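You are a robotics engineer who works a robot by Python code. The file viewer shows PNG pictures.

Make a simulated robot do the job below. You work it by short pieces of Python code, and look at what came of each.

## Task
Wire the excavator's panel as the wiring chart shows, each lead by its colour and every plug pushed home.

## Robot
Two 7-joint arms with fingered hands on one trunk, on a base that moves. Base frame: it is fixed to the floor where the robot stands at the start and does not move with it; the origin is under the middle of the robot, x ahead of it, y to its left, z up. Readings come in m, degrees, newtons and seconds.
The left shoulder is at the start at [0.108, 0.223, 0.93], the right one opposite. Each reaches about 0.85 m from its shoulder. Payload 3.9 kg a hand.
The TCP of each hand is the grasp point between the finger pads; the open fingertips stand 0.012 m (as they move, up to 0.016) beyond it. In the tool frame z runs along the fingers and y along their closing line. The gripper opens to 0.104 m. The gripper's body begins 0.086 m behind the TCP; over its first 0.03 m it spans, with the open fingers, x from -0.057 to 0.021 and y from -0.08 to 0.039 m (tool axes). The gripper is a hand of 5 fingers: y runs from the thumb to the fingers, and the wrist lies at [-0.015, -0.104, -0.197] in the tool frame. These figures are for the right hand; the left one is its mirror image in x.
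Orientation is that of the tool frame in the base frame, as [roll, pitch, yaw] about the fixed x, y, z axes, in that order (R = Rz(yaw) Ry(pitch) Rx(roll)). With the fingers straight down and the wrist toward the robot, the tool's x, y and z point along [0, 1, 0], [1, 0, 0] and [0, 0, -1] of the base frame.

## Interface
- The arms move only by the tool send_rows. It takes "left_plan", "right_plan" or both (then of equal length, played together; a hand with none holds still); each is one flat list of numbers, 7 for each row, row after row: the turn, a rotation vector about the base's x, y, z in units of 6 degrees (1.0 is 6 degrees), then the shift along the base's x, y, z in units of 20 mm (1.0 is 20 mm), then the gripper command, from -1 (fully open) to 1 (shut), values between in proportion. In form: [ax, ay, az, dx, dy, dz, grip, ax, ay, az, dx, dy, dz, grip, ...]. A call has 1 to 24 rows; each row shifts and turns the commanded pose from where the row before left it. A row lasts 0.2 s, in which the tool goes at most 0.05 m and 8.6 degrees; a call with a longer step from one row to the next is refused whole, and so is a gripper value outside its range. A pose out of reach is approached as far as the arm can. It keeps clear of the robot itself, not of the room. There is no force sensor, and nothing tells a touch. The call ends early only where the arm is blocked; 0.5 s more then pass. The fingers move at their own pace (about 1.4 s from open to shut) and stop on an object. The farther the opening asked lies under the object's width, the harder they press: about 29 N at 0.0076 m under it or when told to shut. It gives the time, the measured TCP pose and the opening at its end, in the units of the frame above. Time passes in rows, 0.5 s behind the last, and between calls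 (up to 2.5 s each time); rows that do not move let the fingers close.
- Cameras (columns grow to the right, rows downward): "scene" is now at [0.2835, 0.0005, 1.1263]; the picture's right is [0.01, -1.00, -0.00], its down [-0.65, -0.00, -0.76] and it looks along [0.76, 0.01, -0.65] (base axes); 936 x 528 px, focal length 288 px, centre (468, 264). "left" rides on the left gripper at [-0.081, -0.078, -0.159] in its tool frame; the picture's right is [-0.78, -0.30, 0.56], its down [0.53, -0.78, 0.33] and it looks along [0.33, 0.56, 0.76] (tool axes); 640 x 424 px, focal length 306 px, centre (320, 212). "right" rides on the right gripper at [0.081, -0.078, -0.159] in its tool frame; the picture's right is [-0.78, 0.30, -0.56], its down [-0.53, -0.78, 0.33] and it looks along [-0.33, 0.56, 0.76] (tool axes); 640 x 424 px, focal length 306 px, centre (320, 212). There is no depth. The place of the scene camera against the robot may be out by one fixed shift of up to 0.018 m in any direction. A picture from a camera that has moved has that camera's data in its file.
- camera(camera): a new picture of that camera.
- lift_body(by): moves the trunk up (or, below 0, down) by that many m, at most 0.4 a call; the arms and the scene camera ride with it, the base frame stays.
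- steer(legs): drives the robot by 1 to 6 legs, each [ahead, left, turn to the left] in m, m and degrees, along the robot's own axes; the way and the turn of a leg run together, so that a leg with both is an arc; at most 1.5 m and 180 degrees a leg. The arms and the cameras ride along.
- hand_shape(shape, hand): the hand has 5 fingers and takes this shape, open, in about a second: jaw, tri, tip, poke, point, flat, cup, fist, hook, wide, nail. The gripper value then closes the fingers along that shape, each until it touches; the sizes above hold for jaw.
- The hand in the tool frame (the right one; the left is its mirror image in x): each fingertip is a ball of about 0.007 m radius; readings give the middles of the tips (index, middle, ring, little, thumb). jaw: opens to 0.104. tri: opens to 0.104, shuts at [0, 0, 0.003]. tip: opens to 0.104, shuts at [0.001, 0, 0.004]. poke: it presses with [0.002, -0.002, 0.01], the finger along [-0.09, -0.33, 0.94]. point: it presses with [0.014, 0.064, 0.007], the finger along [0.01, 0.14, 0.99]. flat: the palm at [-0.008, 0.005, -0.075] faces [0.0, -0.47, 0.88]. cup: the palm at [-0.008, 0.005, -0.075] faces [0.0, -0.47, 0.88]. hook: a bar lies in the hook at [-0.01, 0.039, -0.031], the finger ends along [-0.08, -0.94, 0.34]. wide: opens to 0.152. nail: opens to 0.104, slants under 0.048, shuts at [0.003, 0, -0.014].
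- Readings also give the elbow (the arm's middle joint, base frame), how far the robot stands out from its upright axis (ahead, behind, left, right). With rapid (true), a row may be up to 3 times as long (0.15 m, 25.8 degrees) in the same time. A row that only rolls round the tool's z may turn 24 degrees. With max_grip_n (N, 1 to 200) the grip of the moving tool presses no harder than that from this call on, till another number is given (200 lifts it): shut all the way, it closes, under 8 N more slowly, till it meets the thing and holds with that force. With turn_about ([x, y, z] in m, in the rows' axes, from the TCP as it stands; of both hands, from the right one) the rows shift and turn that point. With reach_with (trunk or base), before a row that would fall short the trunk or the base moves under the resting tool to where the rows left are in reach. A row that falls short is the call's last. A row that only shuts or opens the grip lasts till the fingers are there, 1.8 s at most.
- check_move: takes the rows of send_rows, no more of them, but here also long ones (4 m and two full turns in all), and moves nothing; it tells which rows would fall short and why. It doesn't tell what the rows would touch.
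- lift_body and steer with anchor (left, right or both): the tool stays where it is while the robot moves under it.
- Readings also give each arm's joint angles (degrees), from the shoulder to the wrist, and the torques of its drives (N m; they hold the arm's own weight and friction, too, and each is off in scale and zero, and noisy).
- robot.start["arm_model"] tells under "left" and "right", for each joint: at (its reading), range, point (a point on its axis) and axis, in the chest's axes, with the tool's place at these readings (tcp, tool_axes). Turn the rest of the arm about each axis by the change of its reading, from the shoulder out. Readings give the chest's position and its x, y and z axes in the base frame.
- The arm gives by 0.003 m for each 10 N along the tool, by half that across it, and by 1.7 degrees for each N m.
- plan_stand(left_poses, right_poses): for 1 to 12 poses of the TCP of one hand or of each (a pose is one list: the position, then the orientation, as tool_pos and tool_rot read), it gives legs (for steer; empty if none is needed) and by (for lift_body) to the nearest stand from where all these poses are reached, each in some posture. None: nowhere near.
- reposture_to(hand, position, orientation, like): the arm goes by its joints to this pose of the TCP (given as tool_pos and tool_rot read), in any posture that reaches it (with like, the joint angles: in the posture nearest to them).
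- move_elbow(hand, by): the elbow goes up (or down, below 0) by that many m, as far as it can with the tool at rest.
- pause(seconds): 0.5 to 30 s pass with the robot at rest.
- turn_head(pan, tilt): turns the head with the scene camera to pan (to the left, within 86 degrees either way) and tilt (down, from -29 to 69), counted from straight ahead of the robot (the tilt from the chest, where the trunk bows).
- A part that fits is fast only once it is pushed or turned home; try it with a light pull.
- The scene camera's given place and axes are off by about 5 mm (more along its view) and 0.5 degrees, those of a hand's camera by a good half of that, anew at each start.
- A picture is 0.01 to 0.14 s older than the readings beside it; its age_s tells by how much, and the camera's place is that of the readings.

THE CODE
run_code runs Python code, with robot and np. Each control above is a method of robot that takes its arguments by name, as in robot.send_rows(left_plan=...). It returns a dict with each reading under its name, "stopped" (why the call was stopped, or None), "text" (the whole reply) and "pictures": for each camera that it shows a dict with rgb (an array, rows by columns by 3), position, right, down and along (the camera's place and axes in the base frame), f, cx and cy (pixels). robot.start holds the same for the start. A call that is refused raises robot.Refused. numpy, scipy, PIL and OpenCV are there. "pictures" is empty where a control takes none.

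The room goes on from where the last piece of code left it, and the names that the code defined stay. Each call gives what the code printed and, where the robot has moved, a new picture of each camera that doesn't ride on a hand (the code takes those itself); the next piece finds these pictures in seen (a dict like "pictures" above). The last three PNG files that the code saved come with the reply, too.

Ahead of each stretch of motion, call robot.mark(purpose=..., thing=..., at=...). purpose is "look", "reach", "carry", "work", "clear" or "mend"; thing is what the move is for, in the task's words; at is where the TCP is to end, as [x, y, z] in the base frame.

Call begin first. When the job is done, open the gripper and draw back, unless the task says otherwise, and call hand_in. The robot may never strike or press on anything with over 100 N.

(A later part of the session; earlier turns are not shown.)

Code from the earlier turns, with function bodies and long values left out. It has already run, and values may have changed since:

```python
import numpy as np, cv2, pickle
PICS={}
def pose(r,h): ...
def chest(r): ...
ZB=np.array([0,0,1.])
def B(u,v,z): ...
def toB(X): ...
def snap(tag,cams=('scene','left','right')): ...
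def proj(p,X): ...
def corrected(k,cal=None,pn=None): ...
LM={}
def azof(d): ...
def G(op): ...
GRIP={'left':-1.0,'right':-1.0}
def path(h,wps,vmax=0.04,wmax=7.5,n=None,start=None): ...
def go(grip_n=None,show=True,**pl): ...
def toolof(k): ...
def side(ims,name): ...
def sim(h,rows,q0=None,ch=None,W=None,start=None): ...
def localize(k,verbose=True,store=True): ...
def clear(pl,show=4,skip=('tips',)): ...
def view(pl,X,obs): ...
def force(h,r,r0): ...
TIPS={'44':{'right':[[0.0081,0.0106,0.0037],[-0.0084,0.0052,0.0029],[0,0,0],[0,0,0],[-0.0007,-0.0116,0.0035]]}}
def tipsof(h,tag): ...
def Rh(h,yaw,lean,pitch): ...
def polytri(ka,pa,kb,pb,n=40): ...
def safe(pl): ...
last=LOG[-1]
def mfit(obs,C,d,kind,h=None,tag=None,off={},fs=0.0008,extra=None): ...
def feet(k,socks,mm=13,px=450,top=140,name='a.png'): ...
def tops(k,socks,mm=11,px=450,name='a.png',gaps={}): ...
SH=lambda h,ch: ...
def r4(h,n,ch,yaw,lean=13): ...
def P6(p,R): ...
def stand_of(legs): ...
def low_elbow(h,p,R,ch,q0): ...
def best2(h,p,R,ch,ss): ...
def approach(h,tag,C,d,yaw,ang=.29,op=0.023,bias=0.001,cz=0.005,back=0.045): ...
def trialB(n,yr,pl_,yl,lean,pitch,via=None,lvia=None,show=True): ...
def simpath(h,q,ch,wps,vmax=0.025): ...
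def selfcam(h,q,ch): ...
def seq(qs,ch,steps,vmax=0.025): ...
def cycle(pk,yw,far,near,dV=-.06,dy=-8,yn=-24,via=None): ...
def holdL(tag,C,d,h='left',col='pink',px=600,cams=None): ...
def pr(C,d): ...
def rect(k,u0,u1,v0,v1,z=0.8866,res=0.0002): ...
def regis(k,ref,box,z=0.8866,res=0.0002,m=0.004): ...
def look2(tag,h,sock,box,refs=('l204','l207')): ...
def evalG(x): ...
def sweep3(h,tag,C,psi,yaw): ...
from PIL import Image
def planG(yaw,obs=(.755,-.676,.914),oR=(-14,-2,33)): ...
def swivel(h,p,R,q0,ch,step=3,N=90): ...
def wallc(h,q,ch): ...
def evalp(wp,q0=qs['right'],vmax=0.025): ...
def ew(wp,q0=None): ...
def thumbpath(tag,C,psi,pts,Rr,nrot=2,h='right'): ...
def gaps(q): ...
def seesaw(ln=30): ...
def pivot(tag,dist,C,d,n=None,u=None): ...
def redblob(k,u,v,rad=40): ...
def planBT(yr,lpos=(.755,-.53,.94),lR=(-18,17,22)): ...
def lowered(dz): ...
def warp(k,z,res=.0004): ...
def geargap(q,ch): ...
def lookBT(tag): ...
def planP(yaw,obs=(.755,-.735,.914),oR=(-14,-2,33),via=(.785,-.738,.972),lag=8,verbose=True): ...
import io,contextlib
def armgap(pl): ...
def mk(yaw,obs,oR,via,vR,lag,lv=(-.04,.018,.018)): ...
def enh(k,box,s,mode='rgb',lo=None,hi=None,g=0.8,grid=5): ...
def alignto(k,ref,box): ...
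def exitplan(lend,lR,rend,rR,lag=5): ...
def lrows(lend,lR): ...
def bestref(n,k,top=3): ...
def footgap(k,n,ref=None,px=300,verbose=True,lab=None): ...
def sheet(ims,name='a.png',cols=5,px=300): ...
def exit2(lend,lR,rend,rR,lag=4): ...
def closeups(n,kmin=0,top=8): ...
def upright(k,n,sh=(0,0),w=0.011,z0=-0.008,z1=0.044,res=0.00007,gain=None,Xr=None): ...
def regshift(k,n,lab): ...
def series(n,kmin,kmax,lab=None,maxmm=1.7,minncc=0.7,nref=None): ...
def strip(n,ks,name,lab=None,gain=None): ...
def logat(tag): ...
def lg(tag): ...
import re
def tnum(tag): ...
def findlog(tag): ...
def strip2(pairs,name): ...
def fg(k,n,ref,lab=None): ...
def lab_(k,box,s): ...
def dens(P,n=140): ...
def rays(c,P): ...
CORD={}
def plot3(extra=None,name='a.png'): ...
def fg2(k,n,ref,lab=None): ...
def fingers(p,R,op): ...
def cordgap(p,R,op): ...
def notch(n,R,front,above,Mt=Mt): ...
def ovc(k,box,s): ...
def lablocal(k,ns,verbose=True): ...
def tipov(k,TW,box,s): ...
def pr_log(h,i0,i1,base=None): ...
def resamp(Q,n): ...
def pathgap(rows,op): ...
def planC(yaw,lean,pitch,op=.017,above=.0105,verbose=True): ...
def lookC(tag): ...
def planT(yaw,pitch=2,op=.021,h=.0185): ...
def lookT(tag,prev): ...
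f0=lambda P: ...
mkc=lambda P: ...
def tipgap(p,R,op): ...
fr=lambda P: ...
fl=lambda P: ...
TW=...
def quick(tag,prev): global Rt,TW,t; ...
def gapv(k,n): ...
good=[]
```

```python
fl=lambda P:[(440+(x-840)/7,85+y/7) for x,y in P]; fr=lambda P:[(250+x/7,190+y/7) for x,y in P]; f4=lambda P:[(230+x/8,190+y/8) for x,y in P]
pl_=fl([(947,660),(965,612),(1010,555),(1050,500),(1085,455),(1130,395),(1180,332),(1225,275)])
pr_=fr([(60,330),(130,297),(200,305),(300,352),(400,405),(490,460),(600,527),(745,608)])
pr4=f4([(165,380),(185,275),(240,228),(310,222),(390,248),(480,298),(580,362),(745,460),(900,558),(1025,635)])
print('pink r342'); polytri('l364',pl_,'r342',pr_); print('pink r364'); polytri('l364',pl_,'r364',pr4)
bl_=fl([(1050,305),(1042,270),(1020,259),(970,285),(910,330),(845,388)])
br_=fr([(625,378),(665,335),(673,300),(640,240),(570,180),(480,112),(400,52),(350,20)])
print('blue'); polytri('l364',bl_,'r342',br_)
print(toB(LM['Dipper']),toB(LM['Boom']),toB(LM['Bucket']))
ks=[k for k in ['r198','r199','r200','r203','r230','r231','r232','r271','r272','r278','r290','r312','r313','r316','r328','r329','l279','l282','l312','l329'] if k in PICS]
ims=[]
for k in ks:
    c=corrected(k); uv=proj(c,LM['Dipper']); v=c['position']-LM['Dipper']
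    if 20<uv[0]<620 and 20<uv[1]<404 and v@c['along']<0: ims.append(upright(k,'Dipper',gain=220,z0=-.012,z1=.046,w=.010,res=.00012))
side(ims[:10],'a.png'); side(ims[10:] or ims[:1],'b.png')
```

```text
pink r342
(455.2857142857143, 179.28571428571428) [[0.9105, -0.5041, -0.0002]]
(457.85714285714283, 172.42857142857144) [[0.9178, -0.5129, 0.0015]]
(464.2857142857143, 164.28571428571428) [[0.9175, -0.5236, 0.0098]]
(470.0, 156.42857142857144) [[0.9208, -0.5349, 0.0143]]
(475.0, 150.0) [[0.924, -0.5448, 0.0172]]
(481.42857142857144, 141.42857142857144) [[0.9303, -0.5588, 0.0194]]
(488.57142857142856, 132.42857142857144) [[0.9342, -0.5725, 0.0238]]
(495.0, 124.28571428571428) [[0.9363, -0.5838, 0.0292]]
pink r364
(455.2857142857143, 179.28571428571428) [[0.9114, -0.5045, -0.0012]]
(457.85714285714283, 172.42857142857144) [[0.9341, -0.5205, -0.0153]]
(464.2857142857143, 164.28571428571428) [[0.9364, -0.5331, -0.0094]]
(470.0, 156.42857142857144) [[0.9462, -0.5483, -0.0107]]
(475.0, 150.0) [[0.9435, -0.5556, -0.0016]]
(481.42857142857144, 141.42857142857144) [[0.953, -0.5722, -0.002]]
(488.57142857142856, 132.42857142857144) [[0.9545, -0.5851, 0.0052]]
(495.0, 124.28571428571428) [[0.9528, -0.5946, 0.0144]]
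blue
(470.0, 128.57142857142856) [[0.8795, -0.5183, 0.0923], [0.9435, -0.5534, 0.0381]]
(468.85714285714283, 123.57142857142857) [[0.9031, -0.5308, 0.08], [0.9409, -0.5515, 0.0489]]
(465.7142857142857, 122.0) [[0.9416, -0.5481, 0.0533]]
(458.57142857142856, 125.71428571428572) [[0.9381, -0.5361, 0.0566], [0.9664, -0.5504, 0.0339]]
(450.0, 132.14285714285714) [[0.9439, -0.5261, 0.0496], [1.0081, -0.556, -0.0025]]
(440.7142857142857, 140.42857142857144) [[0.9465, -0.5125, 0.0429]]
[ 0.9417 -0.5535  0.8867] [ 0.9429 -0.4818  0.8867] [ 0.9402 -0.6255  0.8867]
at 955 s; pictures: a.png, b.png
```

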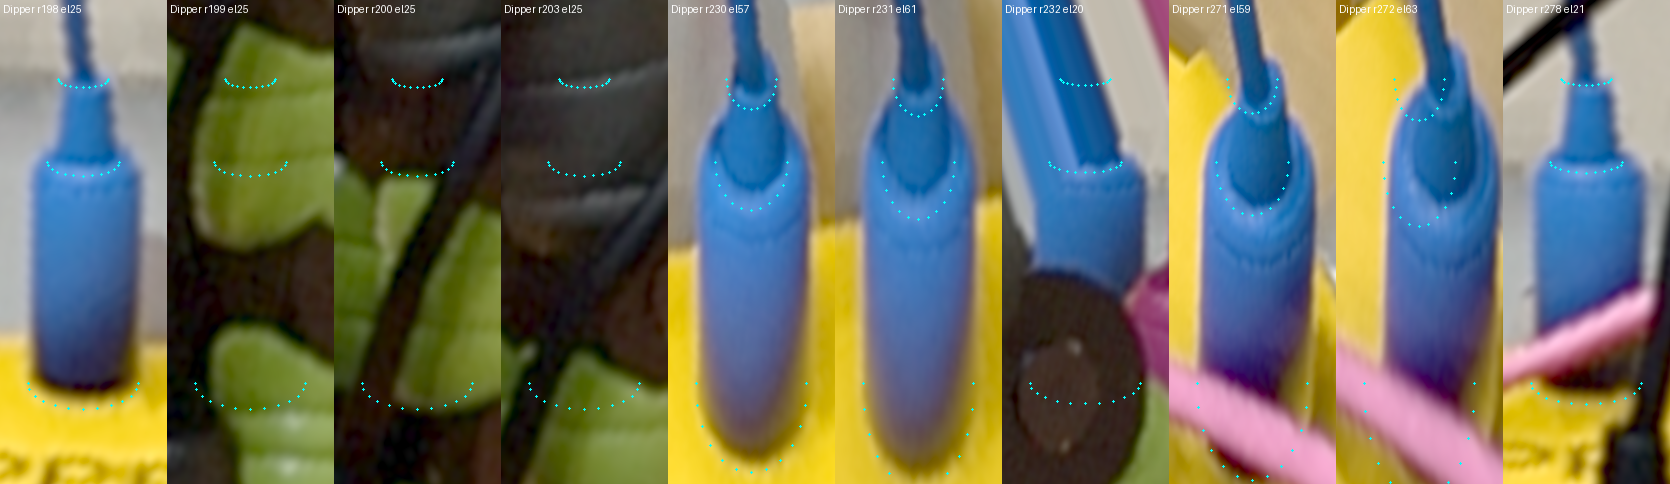

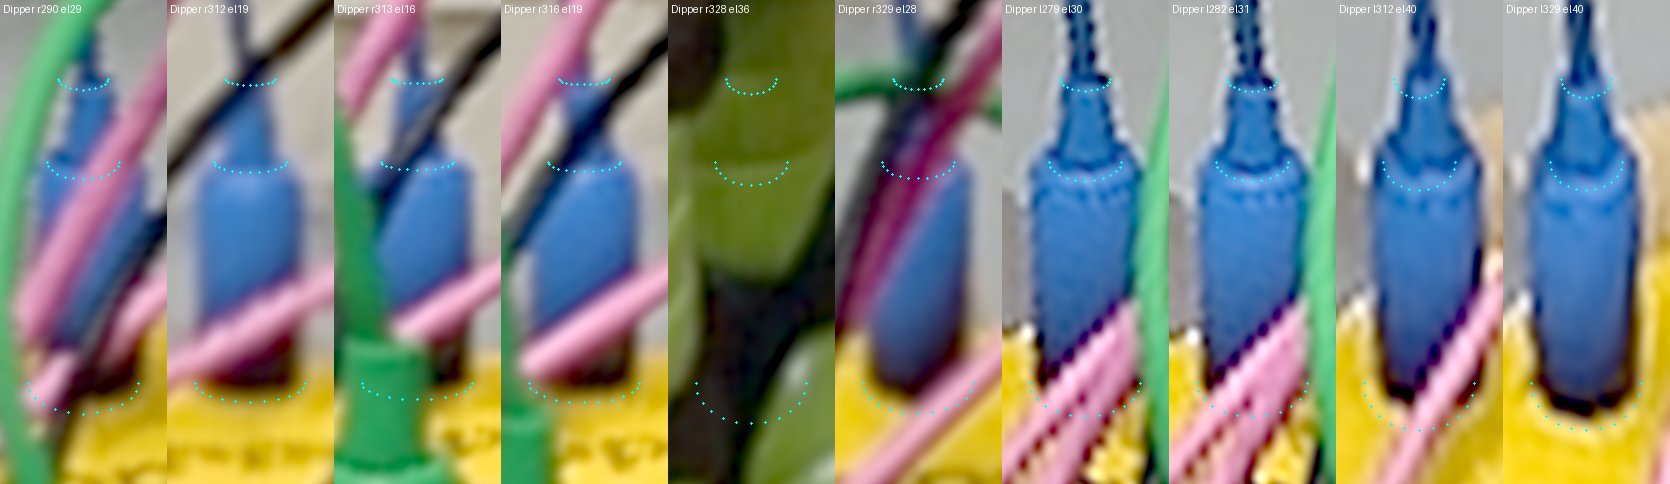

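```python
CORD['blue']=mkc([(.9425,-.5535,.038),(.941,-.5515,.049),(.9405,-.547,.054),(.9405,-.536,.055),(.9439,-.526,.0496),(.9465,-.5125,.043),(.953,-.479,.026),(.952,-.45,.011)])
CORD['pink']=mkc([(.9105,-.5041,0),(.918,-.513,.002),(.922,-.524,.006),(.927,-.537,.009),(.931,-.548,.011),(.935,-.561,.014),(.939,-.574,.019),(.941,-.586,.025),(.943,-.61,.043),(.941,-.622,.048),(.940,-.6255,.038)])
ch=chest(last); lablocal('r364',['IC','ID','OA','OB','OC','OD'],False); t,Rt=toolof('r364'); p0,R0=pose(last,'right'); off=t-p0; print('off',(toB(off)*1000).round(1))
def planD(yaw,pitch=4,lean=0,h=.019):
    R=Rh('right',yaw,lean,pitch); p=LM['Dipper']+ZB*h-R@np.array([0,0,.003])-off
    rr=path('right',[(p+B(-.03,0,.082),Rh('right',yaw+2,lean,pitch),G(.022),0.025),(p+B(.001,-.001,.055),R,G(.022),0.02),(p+B(.001,-.001,.026),R,G(.022),0.014),(p,R,G(.022),0.010)])
    o=sim('right',rr); P=p0+np.cumsum(rr[:,3:6],0)*.02
    print(yaw,pitch,len(rr),o[-1][0].round(),'elbow',o[-1][1].round(3),'minV',min(x[1][1] for x in o).round(3),'wall',min(gaps(x[0])[0][0] for x in o),{c_:min(cordgap(x+off,R,.022)[c_] for x in P) for c_ in('blue','pink','green')},tipgap(p+off,R,.022)['pink'])
    return rr,p,R
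for yaw in (5,12,20,28): planD(yaw)
rr,pD,RD=planD(15); pl=dict(right=rr); clear(pl,6); ok=safe(pl); print(rr[:,3:6].round(2)); view(pl,LM['Dipper'],'left')
```

```text
r364 6 pn [ 0.4  0.5 -0.9] [ 0.01 -0.   -0.02] res 0.11
off [-0.7  0.1  0.6]
5 4 11 [ 66.  23. -56.  68.  47. -61.  17.] elbow [ 0.536 -0.663  1.053] minV -0.723 wall 0.064 {'blue': 8, 'pink': 1, 'green': 12} [20, 16, 2]
12 4 11 [ 66.  23. -55.  66.  54. -59.   6.] elbow [ 0.536 -0.664  1.055] minV -0.723 wall 0.064 {'blue': 8, 'pink': 1, 'green': 14} [20, 17, 2]
20 4 11 [ 66.  23. -54.  62.  62. -59.  -7.] elbow [ 0.539 -0.663  1.058] minV -0.723 wall 0.065 {'blue': 7, 'pink': 1, 'green': 16} [19, 19, 2]
28 4 11 [ 67.  22. -53.  58.  69. -60. -20.] elbow [ 0.544 -0.659  1.062] minV -0.722 wall 0.065 {'blue': 5, 'pink': 0, 'green': 19} [18, 20, 1]
15 4 11 [ 66.  23. -55.  65.  57. -59.   1.] elbow [ 0.537 -0.664  1.056] minV -0.723 wall 0.064 {'blue': 8, 'pink': 1, 'green': 14} [19, 18, 2]
[(-0.018, 'r:pDipper', 8, 'tips'), (0.022, 'r:pBucket', 10, 'little'), (0.04, 'r:pBoom', 10, 'fing'), (0.047, 'r:pOC', 0, 'tips'), (0.05, 'r:pOB', 0, 'tips'), (0.054, 'r:pOD', 0, 'tips')]
safe
[[ 0.75  0.25 -0.01]
 [ 1.24  0.41 -0.04]
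 [ 1.06  0.33 -0.08]
 [ 0.92  0.27 -0.22]
 [ 0.83  0.23 -0.72]
 [ 0.2   0.05 -0.73]
 [ 0.    0.   -0.71]
 [-0.    0.   -0.62]
 [-0.02  0.01 -0.53]
 [-0.03  0.02 -0.46]
 [-0.02  0.01 -0.18]]
left cam sees at [474. 150.] dist 0.5 elev 40.0 az -29 [(0.017, 'r:thumb'), (0.029, 'r:cam'), (0.032, 'r:thenar')]
head [(-0.011, 'l:cam'), (0.015, 'r:thumb'), (0.022, 'r:cam')]
at 957 s; pictures: scene
```

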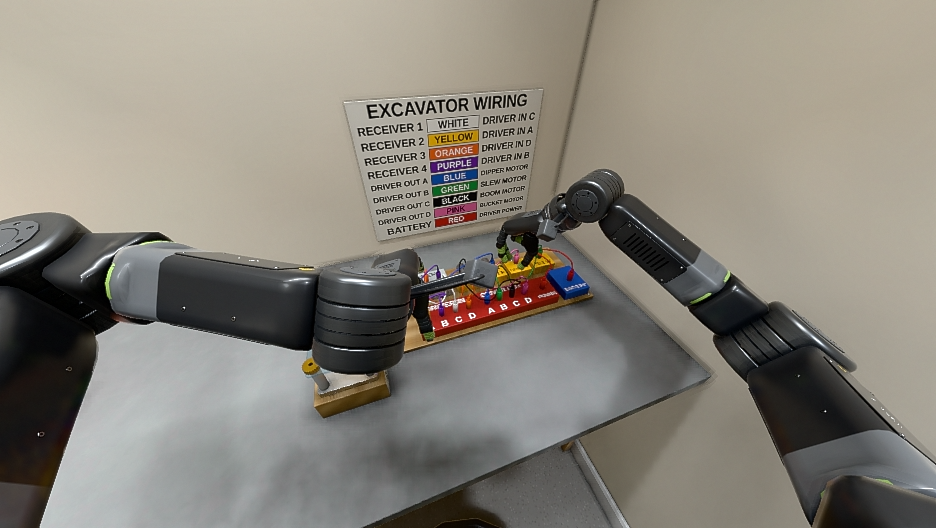

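```python
rr=path('right',[(pD+B(-.03,0,.082),Rh('right',17,0,4),G(.022),0.025),(pD+B(.001,-.001,.055),RD,G(.022),0.02),(pD+B(.0005,-.0005,.018),RD,G(.022),0.013)])
pl=dict(right=rr)
def lookD(tag,prev=None):
    global t,Rt,TW
    snap(tag,('left','right')); TIPS[tag]={hh:last[hh+'_fingertips'] for hh in('left','right')}
    for c in 'lr': localize(c+tag,verbose=False)
    for c,ns in (('r',['Boom','R4','OA','OB','ID']),('l',['IC','ID','OA','OB','OD','Boom','R4'])):
        try: lablocal(c+tag,ns,False)
        except Exception as e: print(c,e)
    for c in 'rl': print(c,gapv(c+tag,'Dipper'))
    t,Rt=toolof('r'+tag); T=tipsof('right',tag)[[0,1,4]]; TW=t+T@Rt.T; X=LM['Dipper']
    print('socket axis in tool at tip height',(Rt.T@(X+ZB*(TW[:,2].mean()-X[2])-t)*1000).round(1),'tip height',(TW[:,2]-X[2]).round(4),'cam-reading',(toB(t-pose(last,'right')[0])*1000).round(1))
    side([tipov('r'+tag,TW,(255,215,365,325),7),tipov('l'+tag,TW,(435,105,510,180),10)],'a.png')
    side([upright(k,'Dipper',gain=220,z0=-.014,z1=.052,w=.011) for k in(['l'+prev] if prev else [])+['l'+tag]+(['r'+prev] if prev else [])+['r'+tag]],'b.png')
if safe(pl):
    robot.mark(purpose='reach',thing='blue plug in DIPPER MOTOR',at=pD.tolist())
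    go(**pl); lookD('365')
    Image.fromarray(PICS['r365']['rgb']).resize((1280,848),Image.BICUBIC).save('c.png')
```

```text
safe
t 962.0 stopped None base [0.3949, -0.1463, 2.2] chest [0.3789, -0.1475, 1.1814]
  right [1.0644, -0.2494, 0.9277] [175.9, -0.2, 122.7] open 0.0217 q [67.9, 23.9, -54.5, 65.6, 58.3, -60.7, 1.2] elbow [0.7131, -0.4757, 1.0675]
r365 2 pn [-0.9 -0.4 -0.1] [-0.03  0.04 -0.09] res 0.06
l365 5 pn [ 0.5 -0.  -0.4] [ 0.01 -0.02  0.08] res 0.09
r (0.5, 0.78)
l (0.8, 0.59)
socket axis in tool at tip height [1.1 0.6 2.7] tip height [0.0382 0.0382 0.037 ] cam-reading [ 0.   1.5 -0.5]
at 963 s; pictures: scene, a.png, b.png, c.png
```

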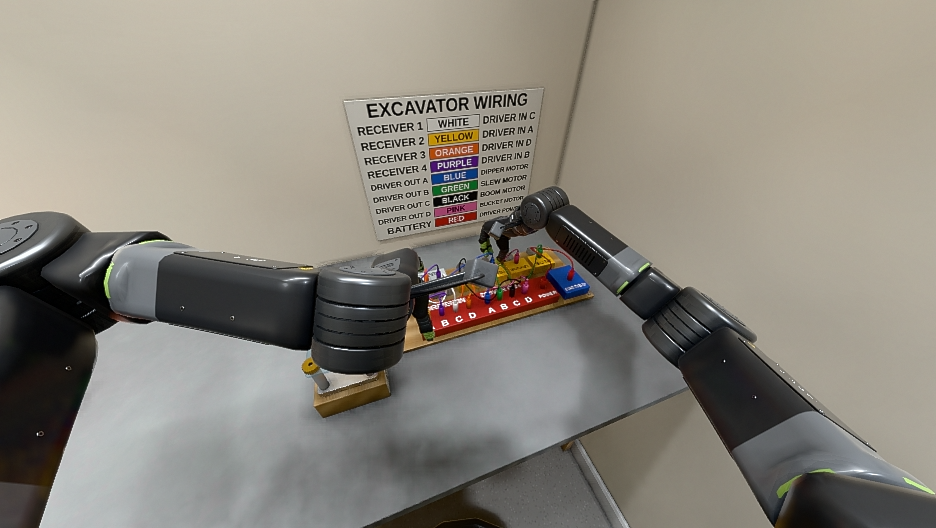

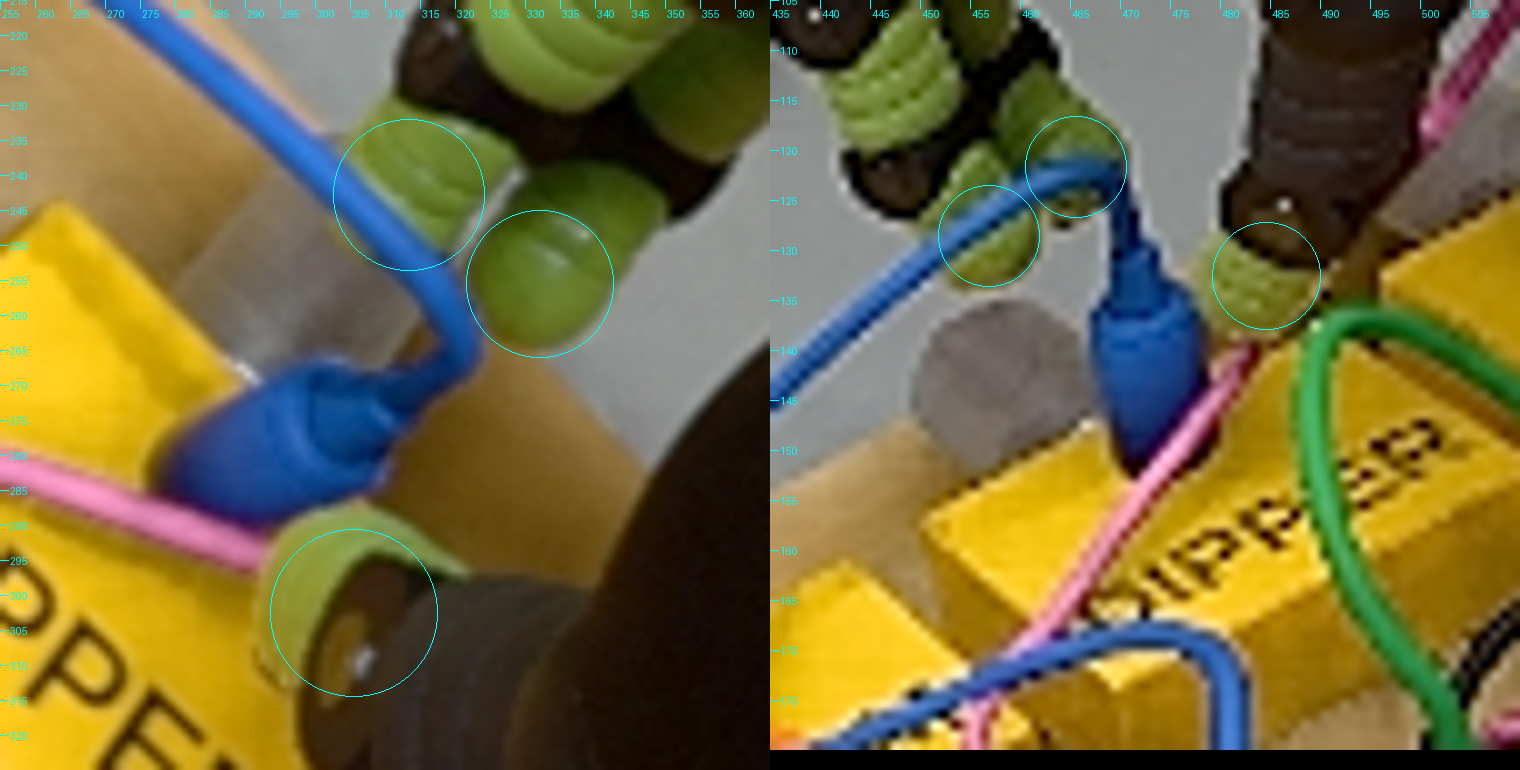

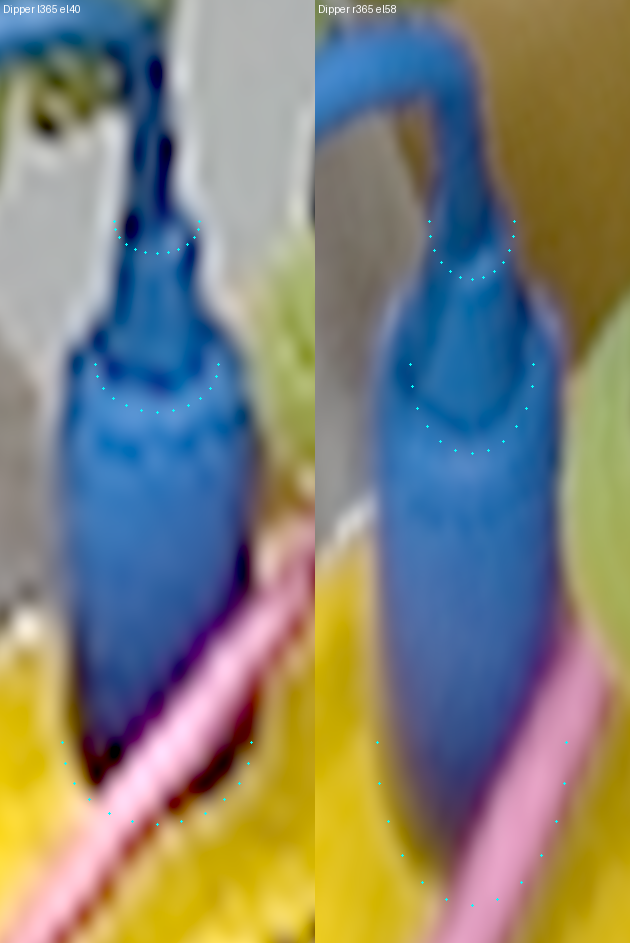

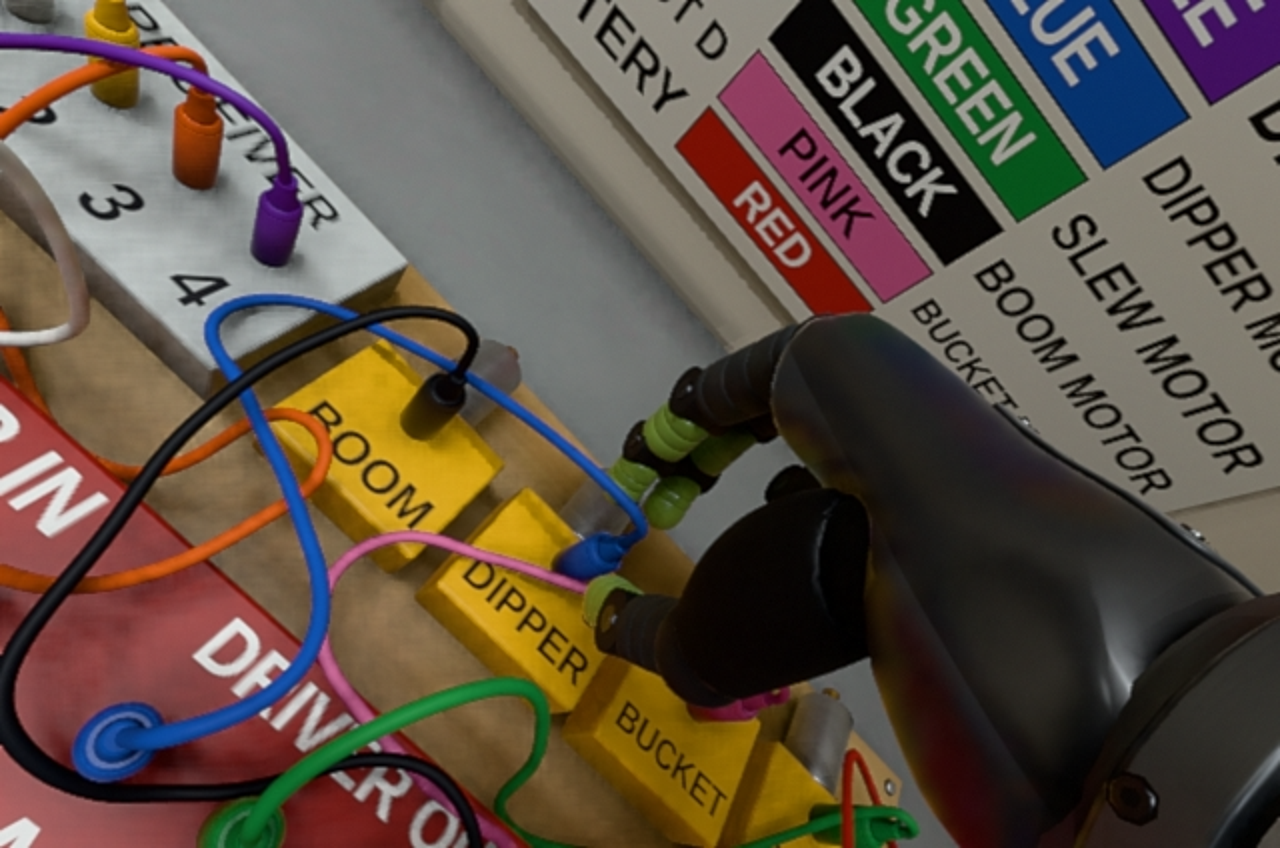

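```python
dv=Rt@np.array([.0010,.0001,0]); dv[2]=-.0192
rows=np.zeros((5,7)); rows[:,5]=np.array([.08,.25,.3,.25,.12])*dv[2]/.02; rows[:,3:5]=np.outer([.7,.3,0,0,0],dv[:2]/.02); rows[:,6]=G(.0178)
pl=dict(right=rows); r0=last
if safe(pl):
    robot.mark(purpose='reach',thing='blue plug in DIPPER MOTOR',at=(pose(last,'right')[0]+dv).tolist())
    r=go(**pl); rfree=last; print(force('right',r,r0)[0],np.array(r['right_fingertips'])[[0,1,4]].tolist()); lookD('366','365')
```

```text
safe
t 966.2 stopped None base [0.3949, -0.1463, 2.2] chest [0.3789, -0.1475, 1.1814]
  right [1.0644, -0.2462, 0.9077] [175.9, -0.1, 122.7] open 0.0188 q [66.2, 23.4, -54.8, 64.7, 57.6, -58.7, 0.7] elbow [0.7115, -0.4718, 1.0563]
[-1.2 -0.7  1. ] [[0.0075, 0.017, 0.0036], [-0.0085, 0.0161, 0.0033], [-0.0001, -0.0169, 0.0034]]
r366 2 pn [-0.9 -0.2 -1.1] [-0.03  0.05 -0.01] res 0.04
l366 5 pn [ 0.5  0.1 -0.3] [ 0.01 -0.02  0.08] res 0.11
r (5.3, 0.83)
l (1.4, 0.64)
socket axis in tool at tip height [-0.3 -0.1  3. ] tip height [0.0181 0.0183 0.0159] cam-reading [-0.6 -0.  -0.5]
at 967 s; pictures: scene, a.png, b.png
```

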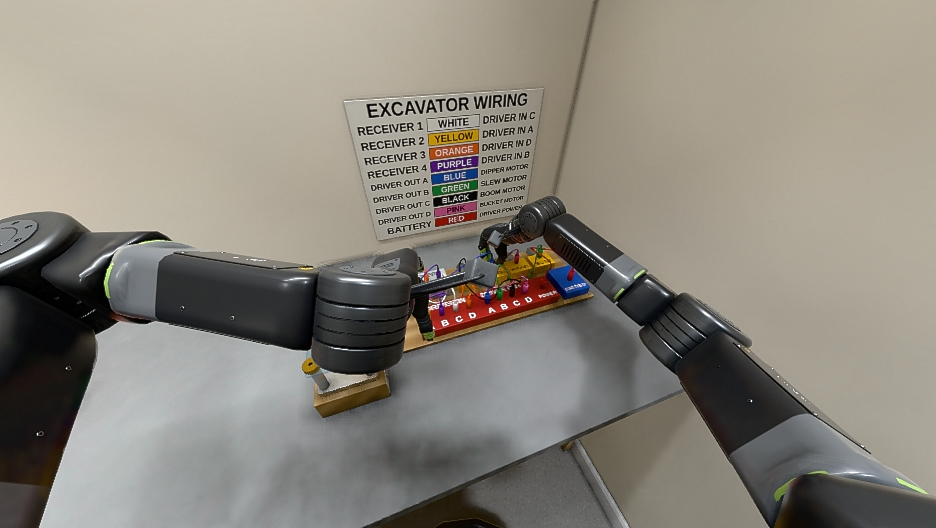

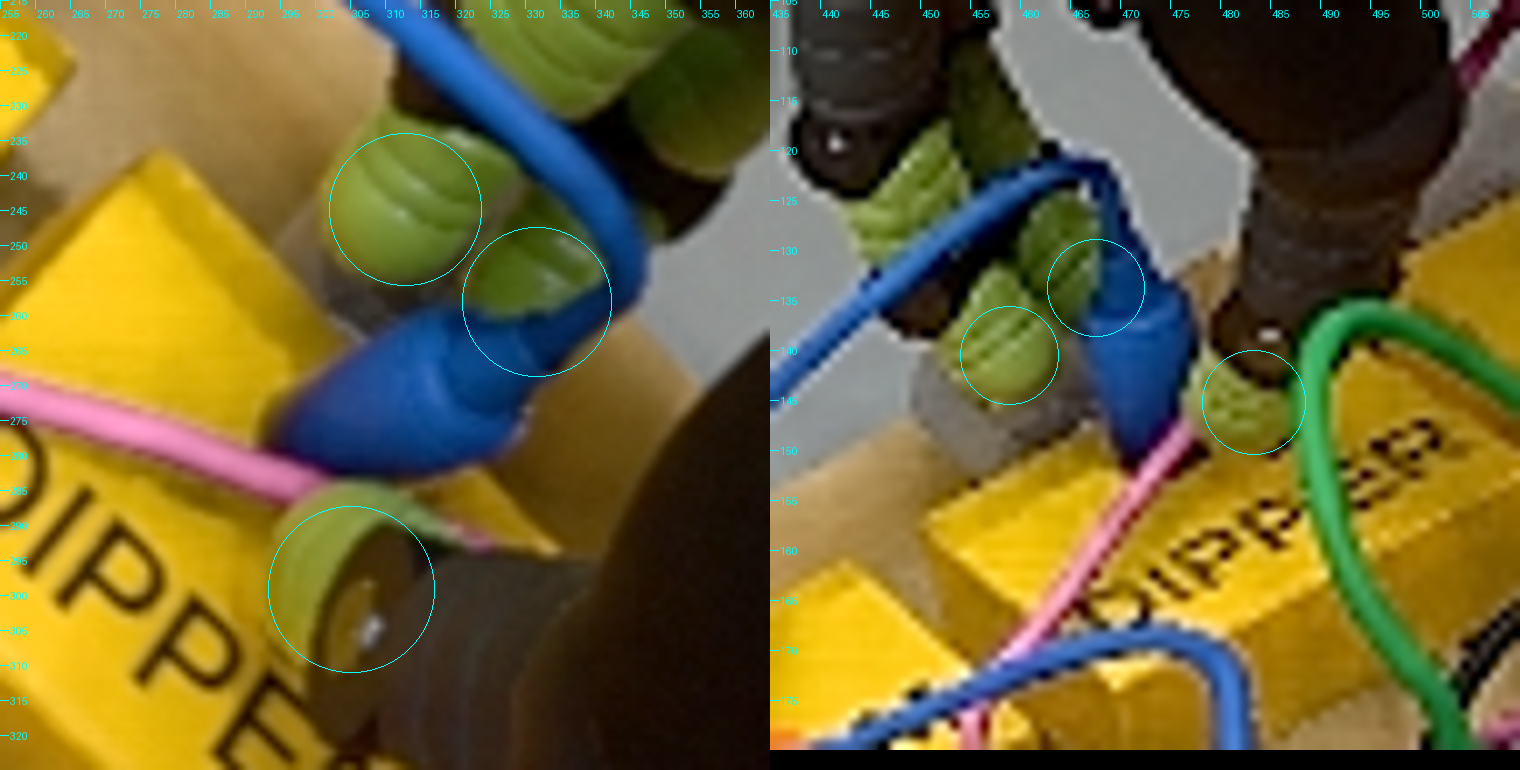

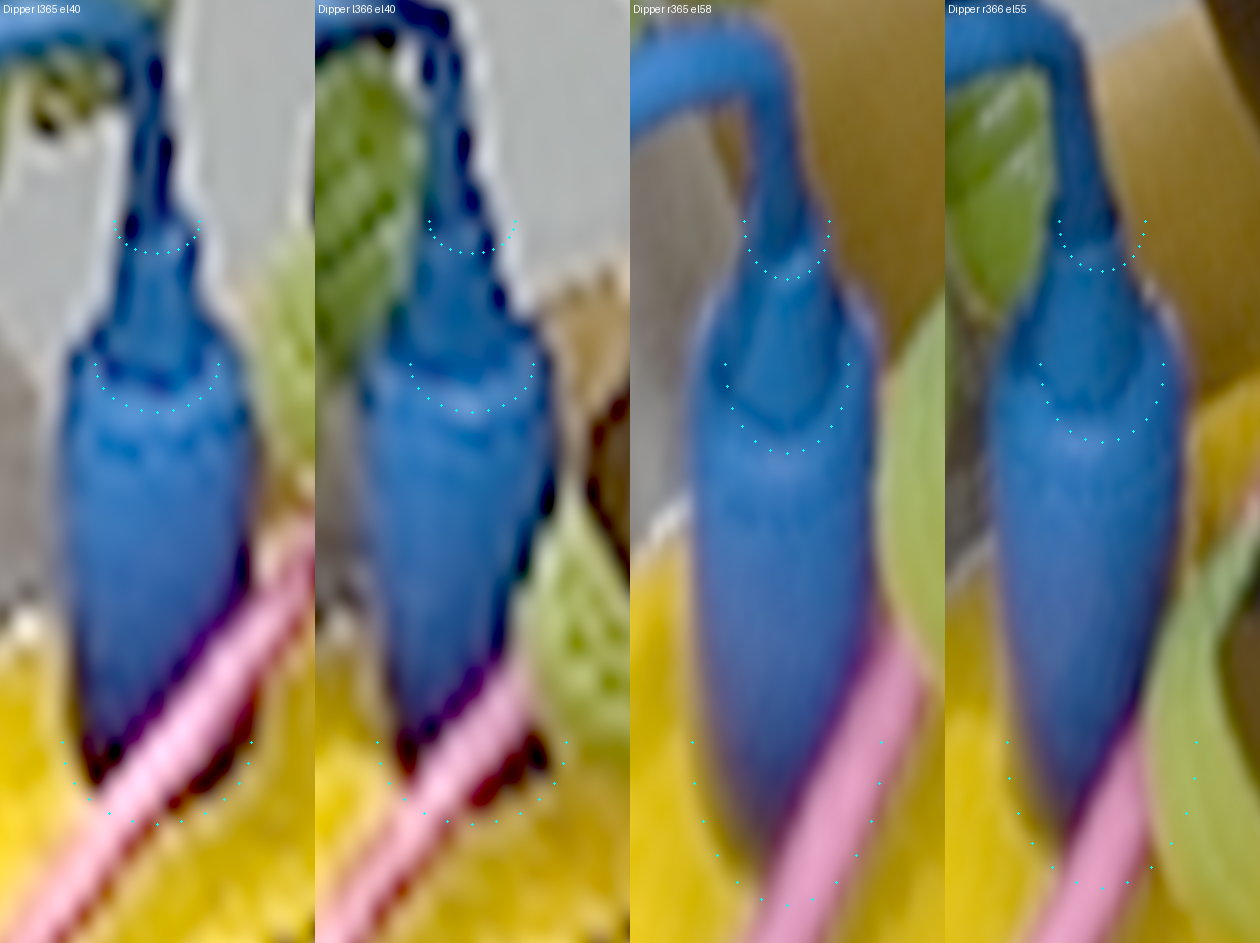

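```python
dv=ZB*-.0042
rows=np.zeros((3,7)); rows[:,5]=np.array([0,.6,.4])*dv[2]/.02; rows[:,6]=[G(.026),G(.026),G(.026)]
robot.mark(purpose='reach',thing='blue plug in DIPPER MOTOR',at=(pose(last,'right')[0]+dv).tolist())
r0=last; r=go(right=rows); rfree=last; print(force('right',r,r0)[0],np.array(r['right_fingertips'])[[0,1,4]].tolist()); lookD('367','366')
```

```text
t 968.3 stopped None base [0.3949, -0.1463, 2.2] chest [0.3789, -0.1475, 1.1814]
  right [1.0652, -0.2467, 0.9025] [176.0, -0.1, 122.7] open 0.0254 q [65.9, 23.3, -54.8, 64.4, 57.5, -58.3, 0.5] elbow [0.7125, -0.4705, 1.0568]
[-0.7 -0.   0.5] [[0.0077, 0.0197, 0.0043], [-0.0091, 0.021, 0.0043], [0.0005, -0.0212, 0.0028]]
r367 2 pn [-0.6  0.1 -0.6] [-0.01  0.04 -0.04] res 0.04
l367 5 pn [ 0.5  0.  -0.3] [ 0.01 -0.02  0.08] res 0.11
r (0.6, 0.82)
l (1.3, 0.63)
socket axis in tool at tip height [0.  0.  3.3] tip height [0.0134 0.0135 0.012 ] cam-reading [-1.3  0.4  0.5]
at 969 s; pictures: scene, a.png, b.png
```

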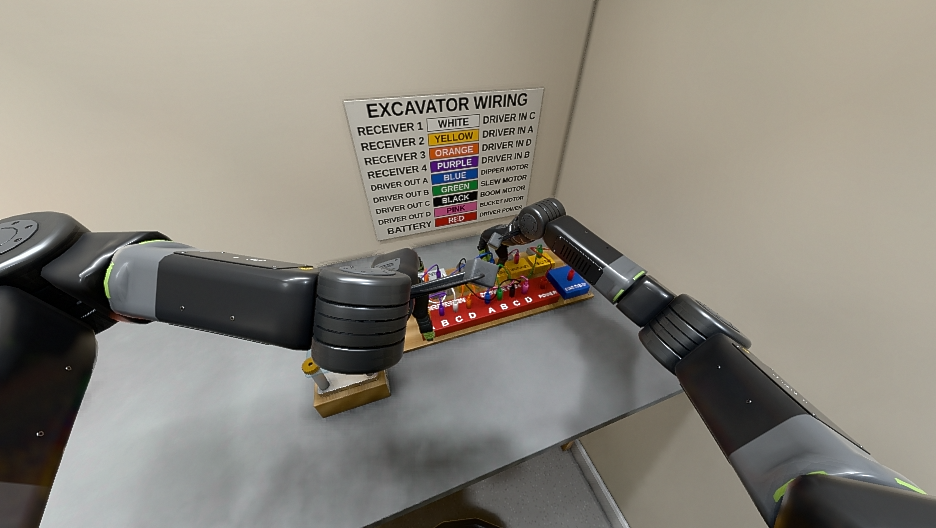

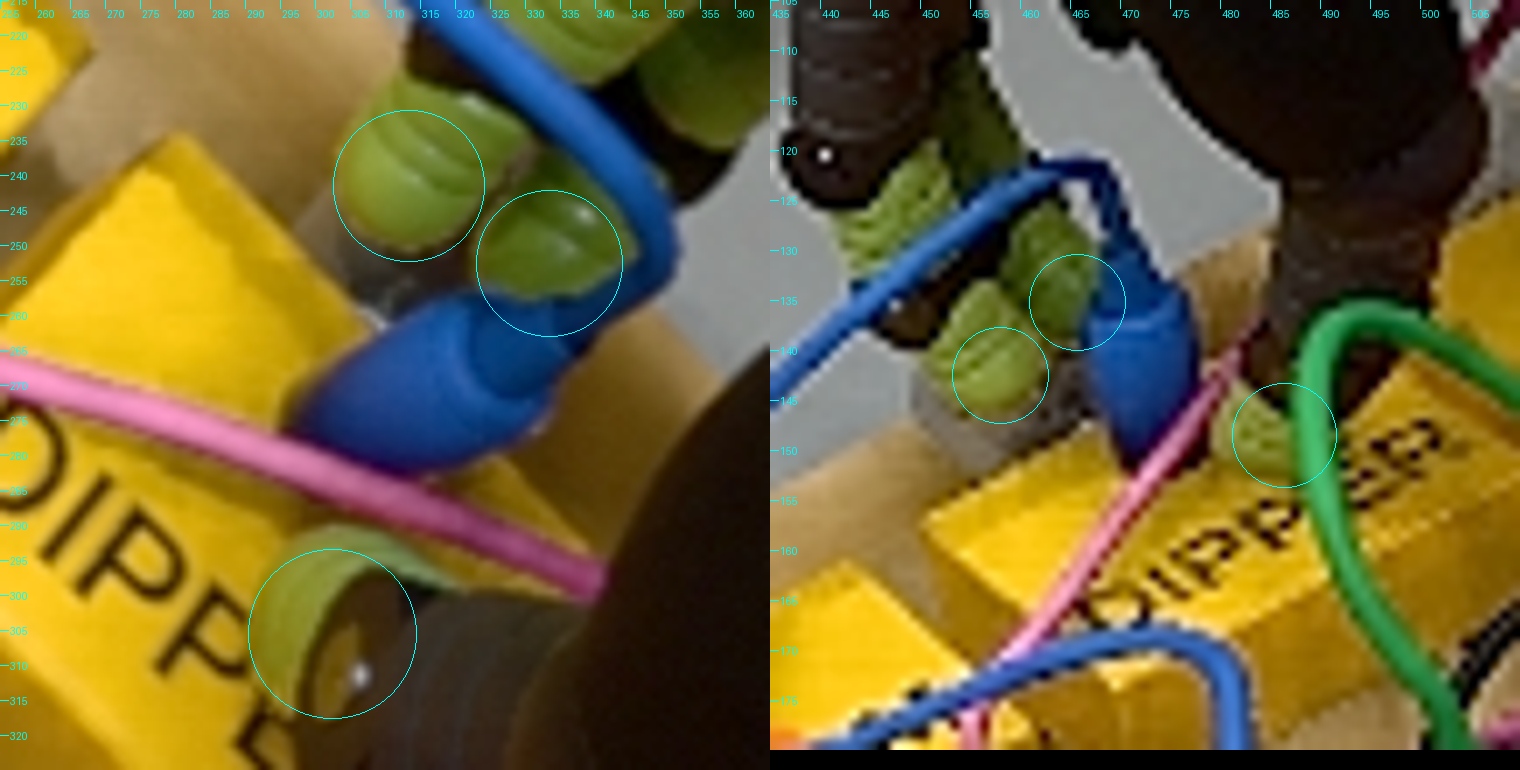

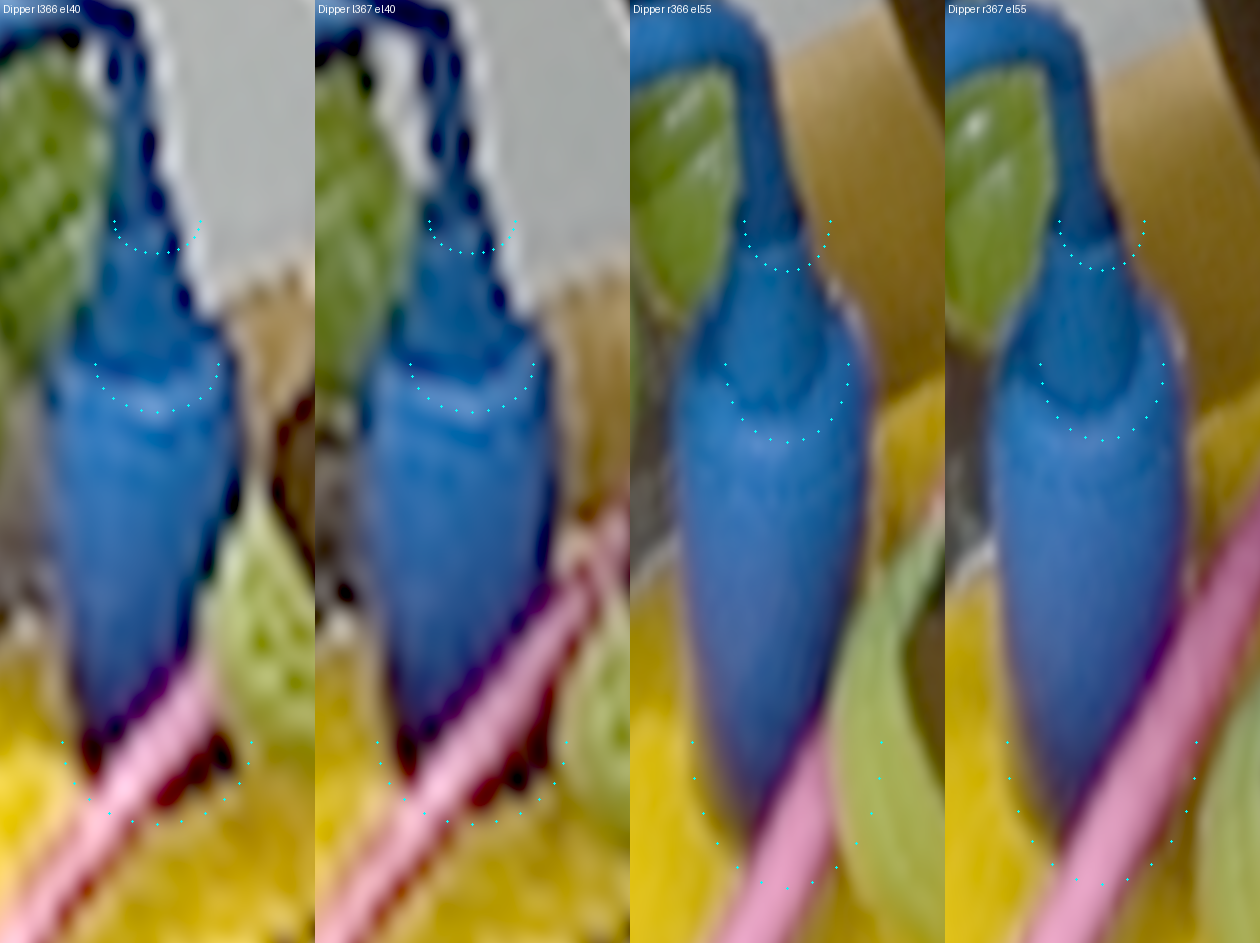

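```python
robot.mark(purpose='work',thing='blue plug in DIPPER MOTOR',at=(pose(last,'right')[0]).tolist())
r=go(grip_n=6,show=False,right=np.array([[0,0,0,0,0,0,1.0]])); print(r['right_opening'],np.array(r['right_fingertips'])[[0,1,4]].tolist())
T=np.array(r['right_fingertips'])[[0,1,4]]
if T[2,1]>-0.0158 and min(T[0,1],T[1,1])>0.005:
    r=go(grip_n=13,show=False,right=np.array([[0,0,0,0,0,0,1.0]])); print(r['right_opening'],np.array(r['right_fingertips'])[[0,1,4]].tolist())
print(force('right',r,rfree)[0]); lookD('368','367')
```

```text
t 970.7 stopped None base [0.3949, -0.1463, 2.2] chest [0.3791, -0.1487, 1.1805]
0.005 [[0.0095, 0.0097, 0.0049], [-0.0077, 0.0102, 0.004], [-0.0012, -0.014, 0.0041]]
t 971.5 stopped None base [0.3949, -0.1463, 2.2] chest [0.3788, -0.1489, 1.1805]
0.0028 [[0.0095, 0.0097, 0.0049], [-0.0082, 0.0094, 0.005], [-0.003, -0.012, 0.003]]
[-5.1 -2.1  4. ]
r368 1 pn [-1.2  1.1 -0.5] [0.03 0.07 0.03] res 0.04
l368 5 pn [ 0.3  0.  -0.5] [-0.05 -0.02  0.13] res 0.86
r (0.4, 0.78)
l (0.6, 0.66)
socket axis in tool at tip height [1.  1.  4.2] tip height [0.0142 0.0141 0.0146] cam-reading [ 0.1  0.  -0. ]
at 972 s; pictures: scene, a.png, b.png
```

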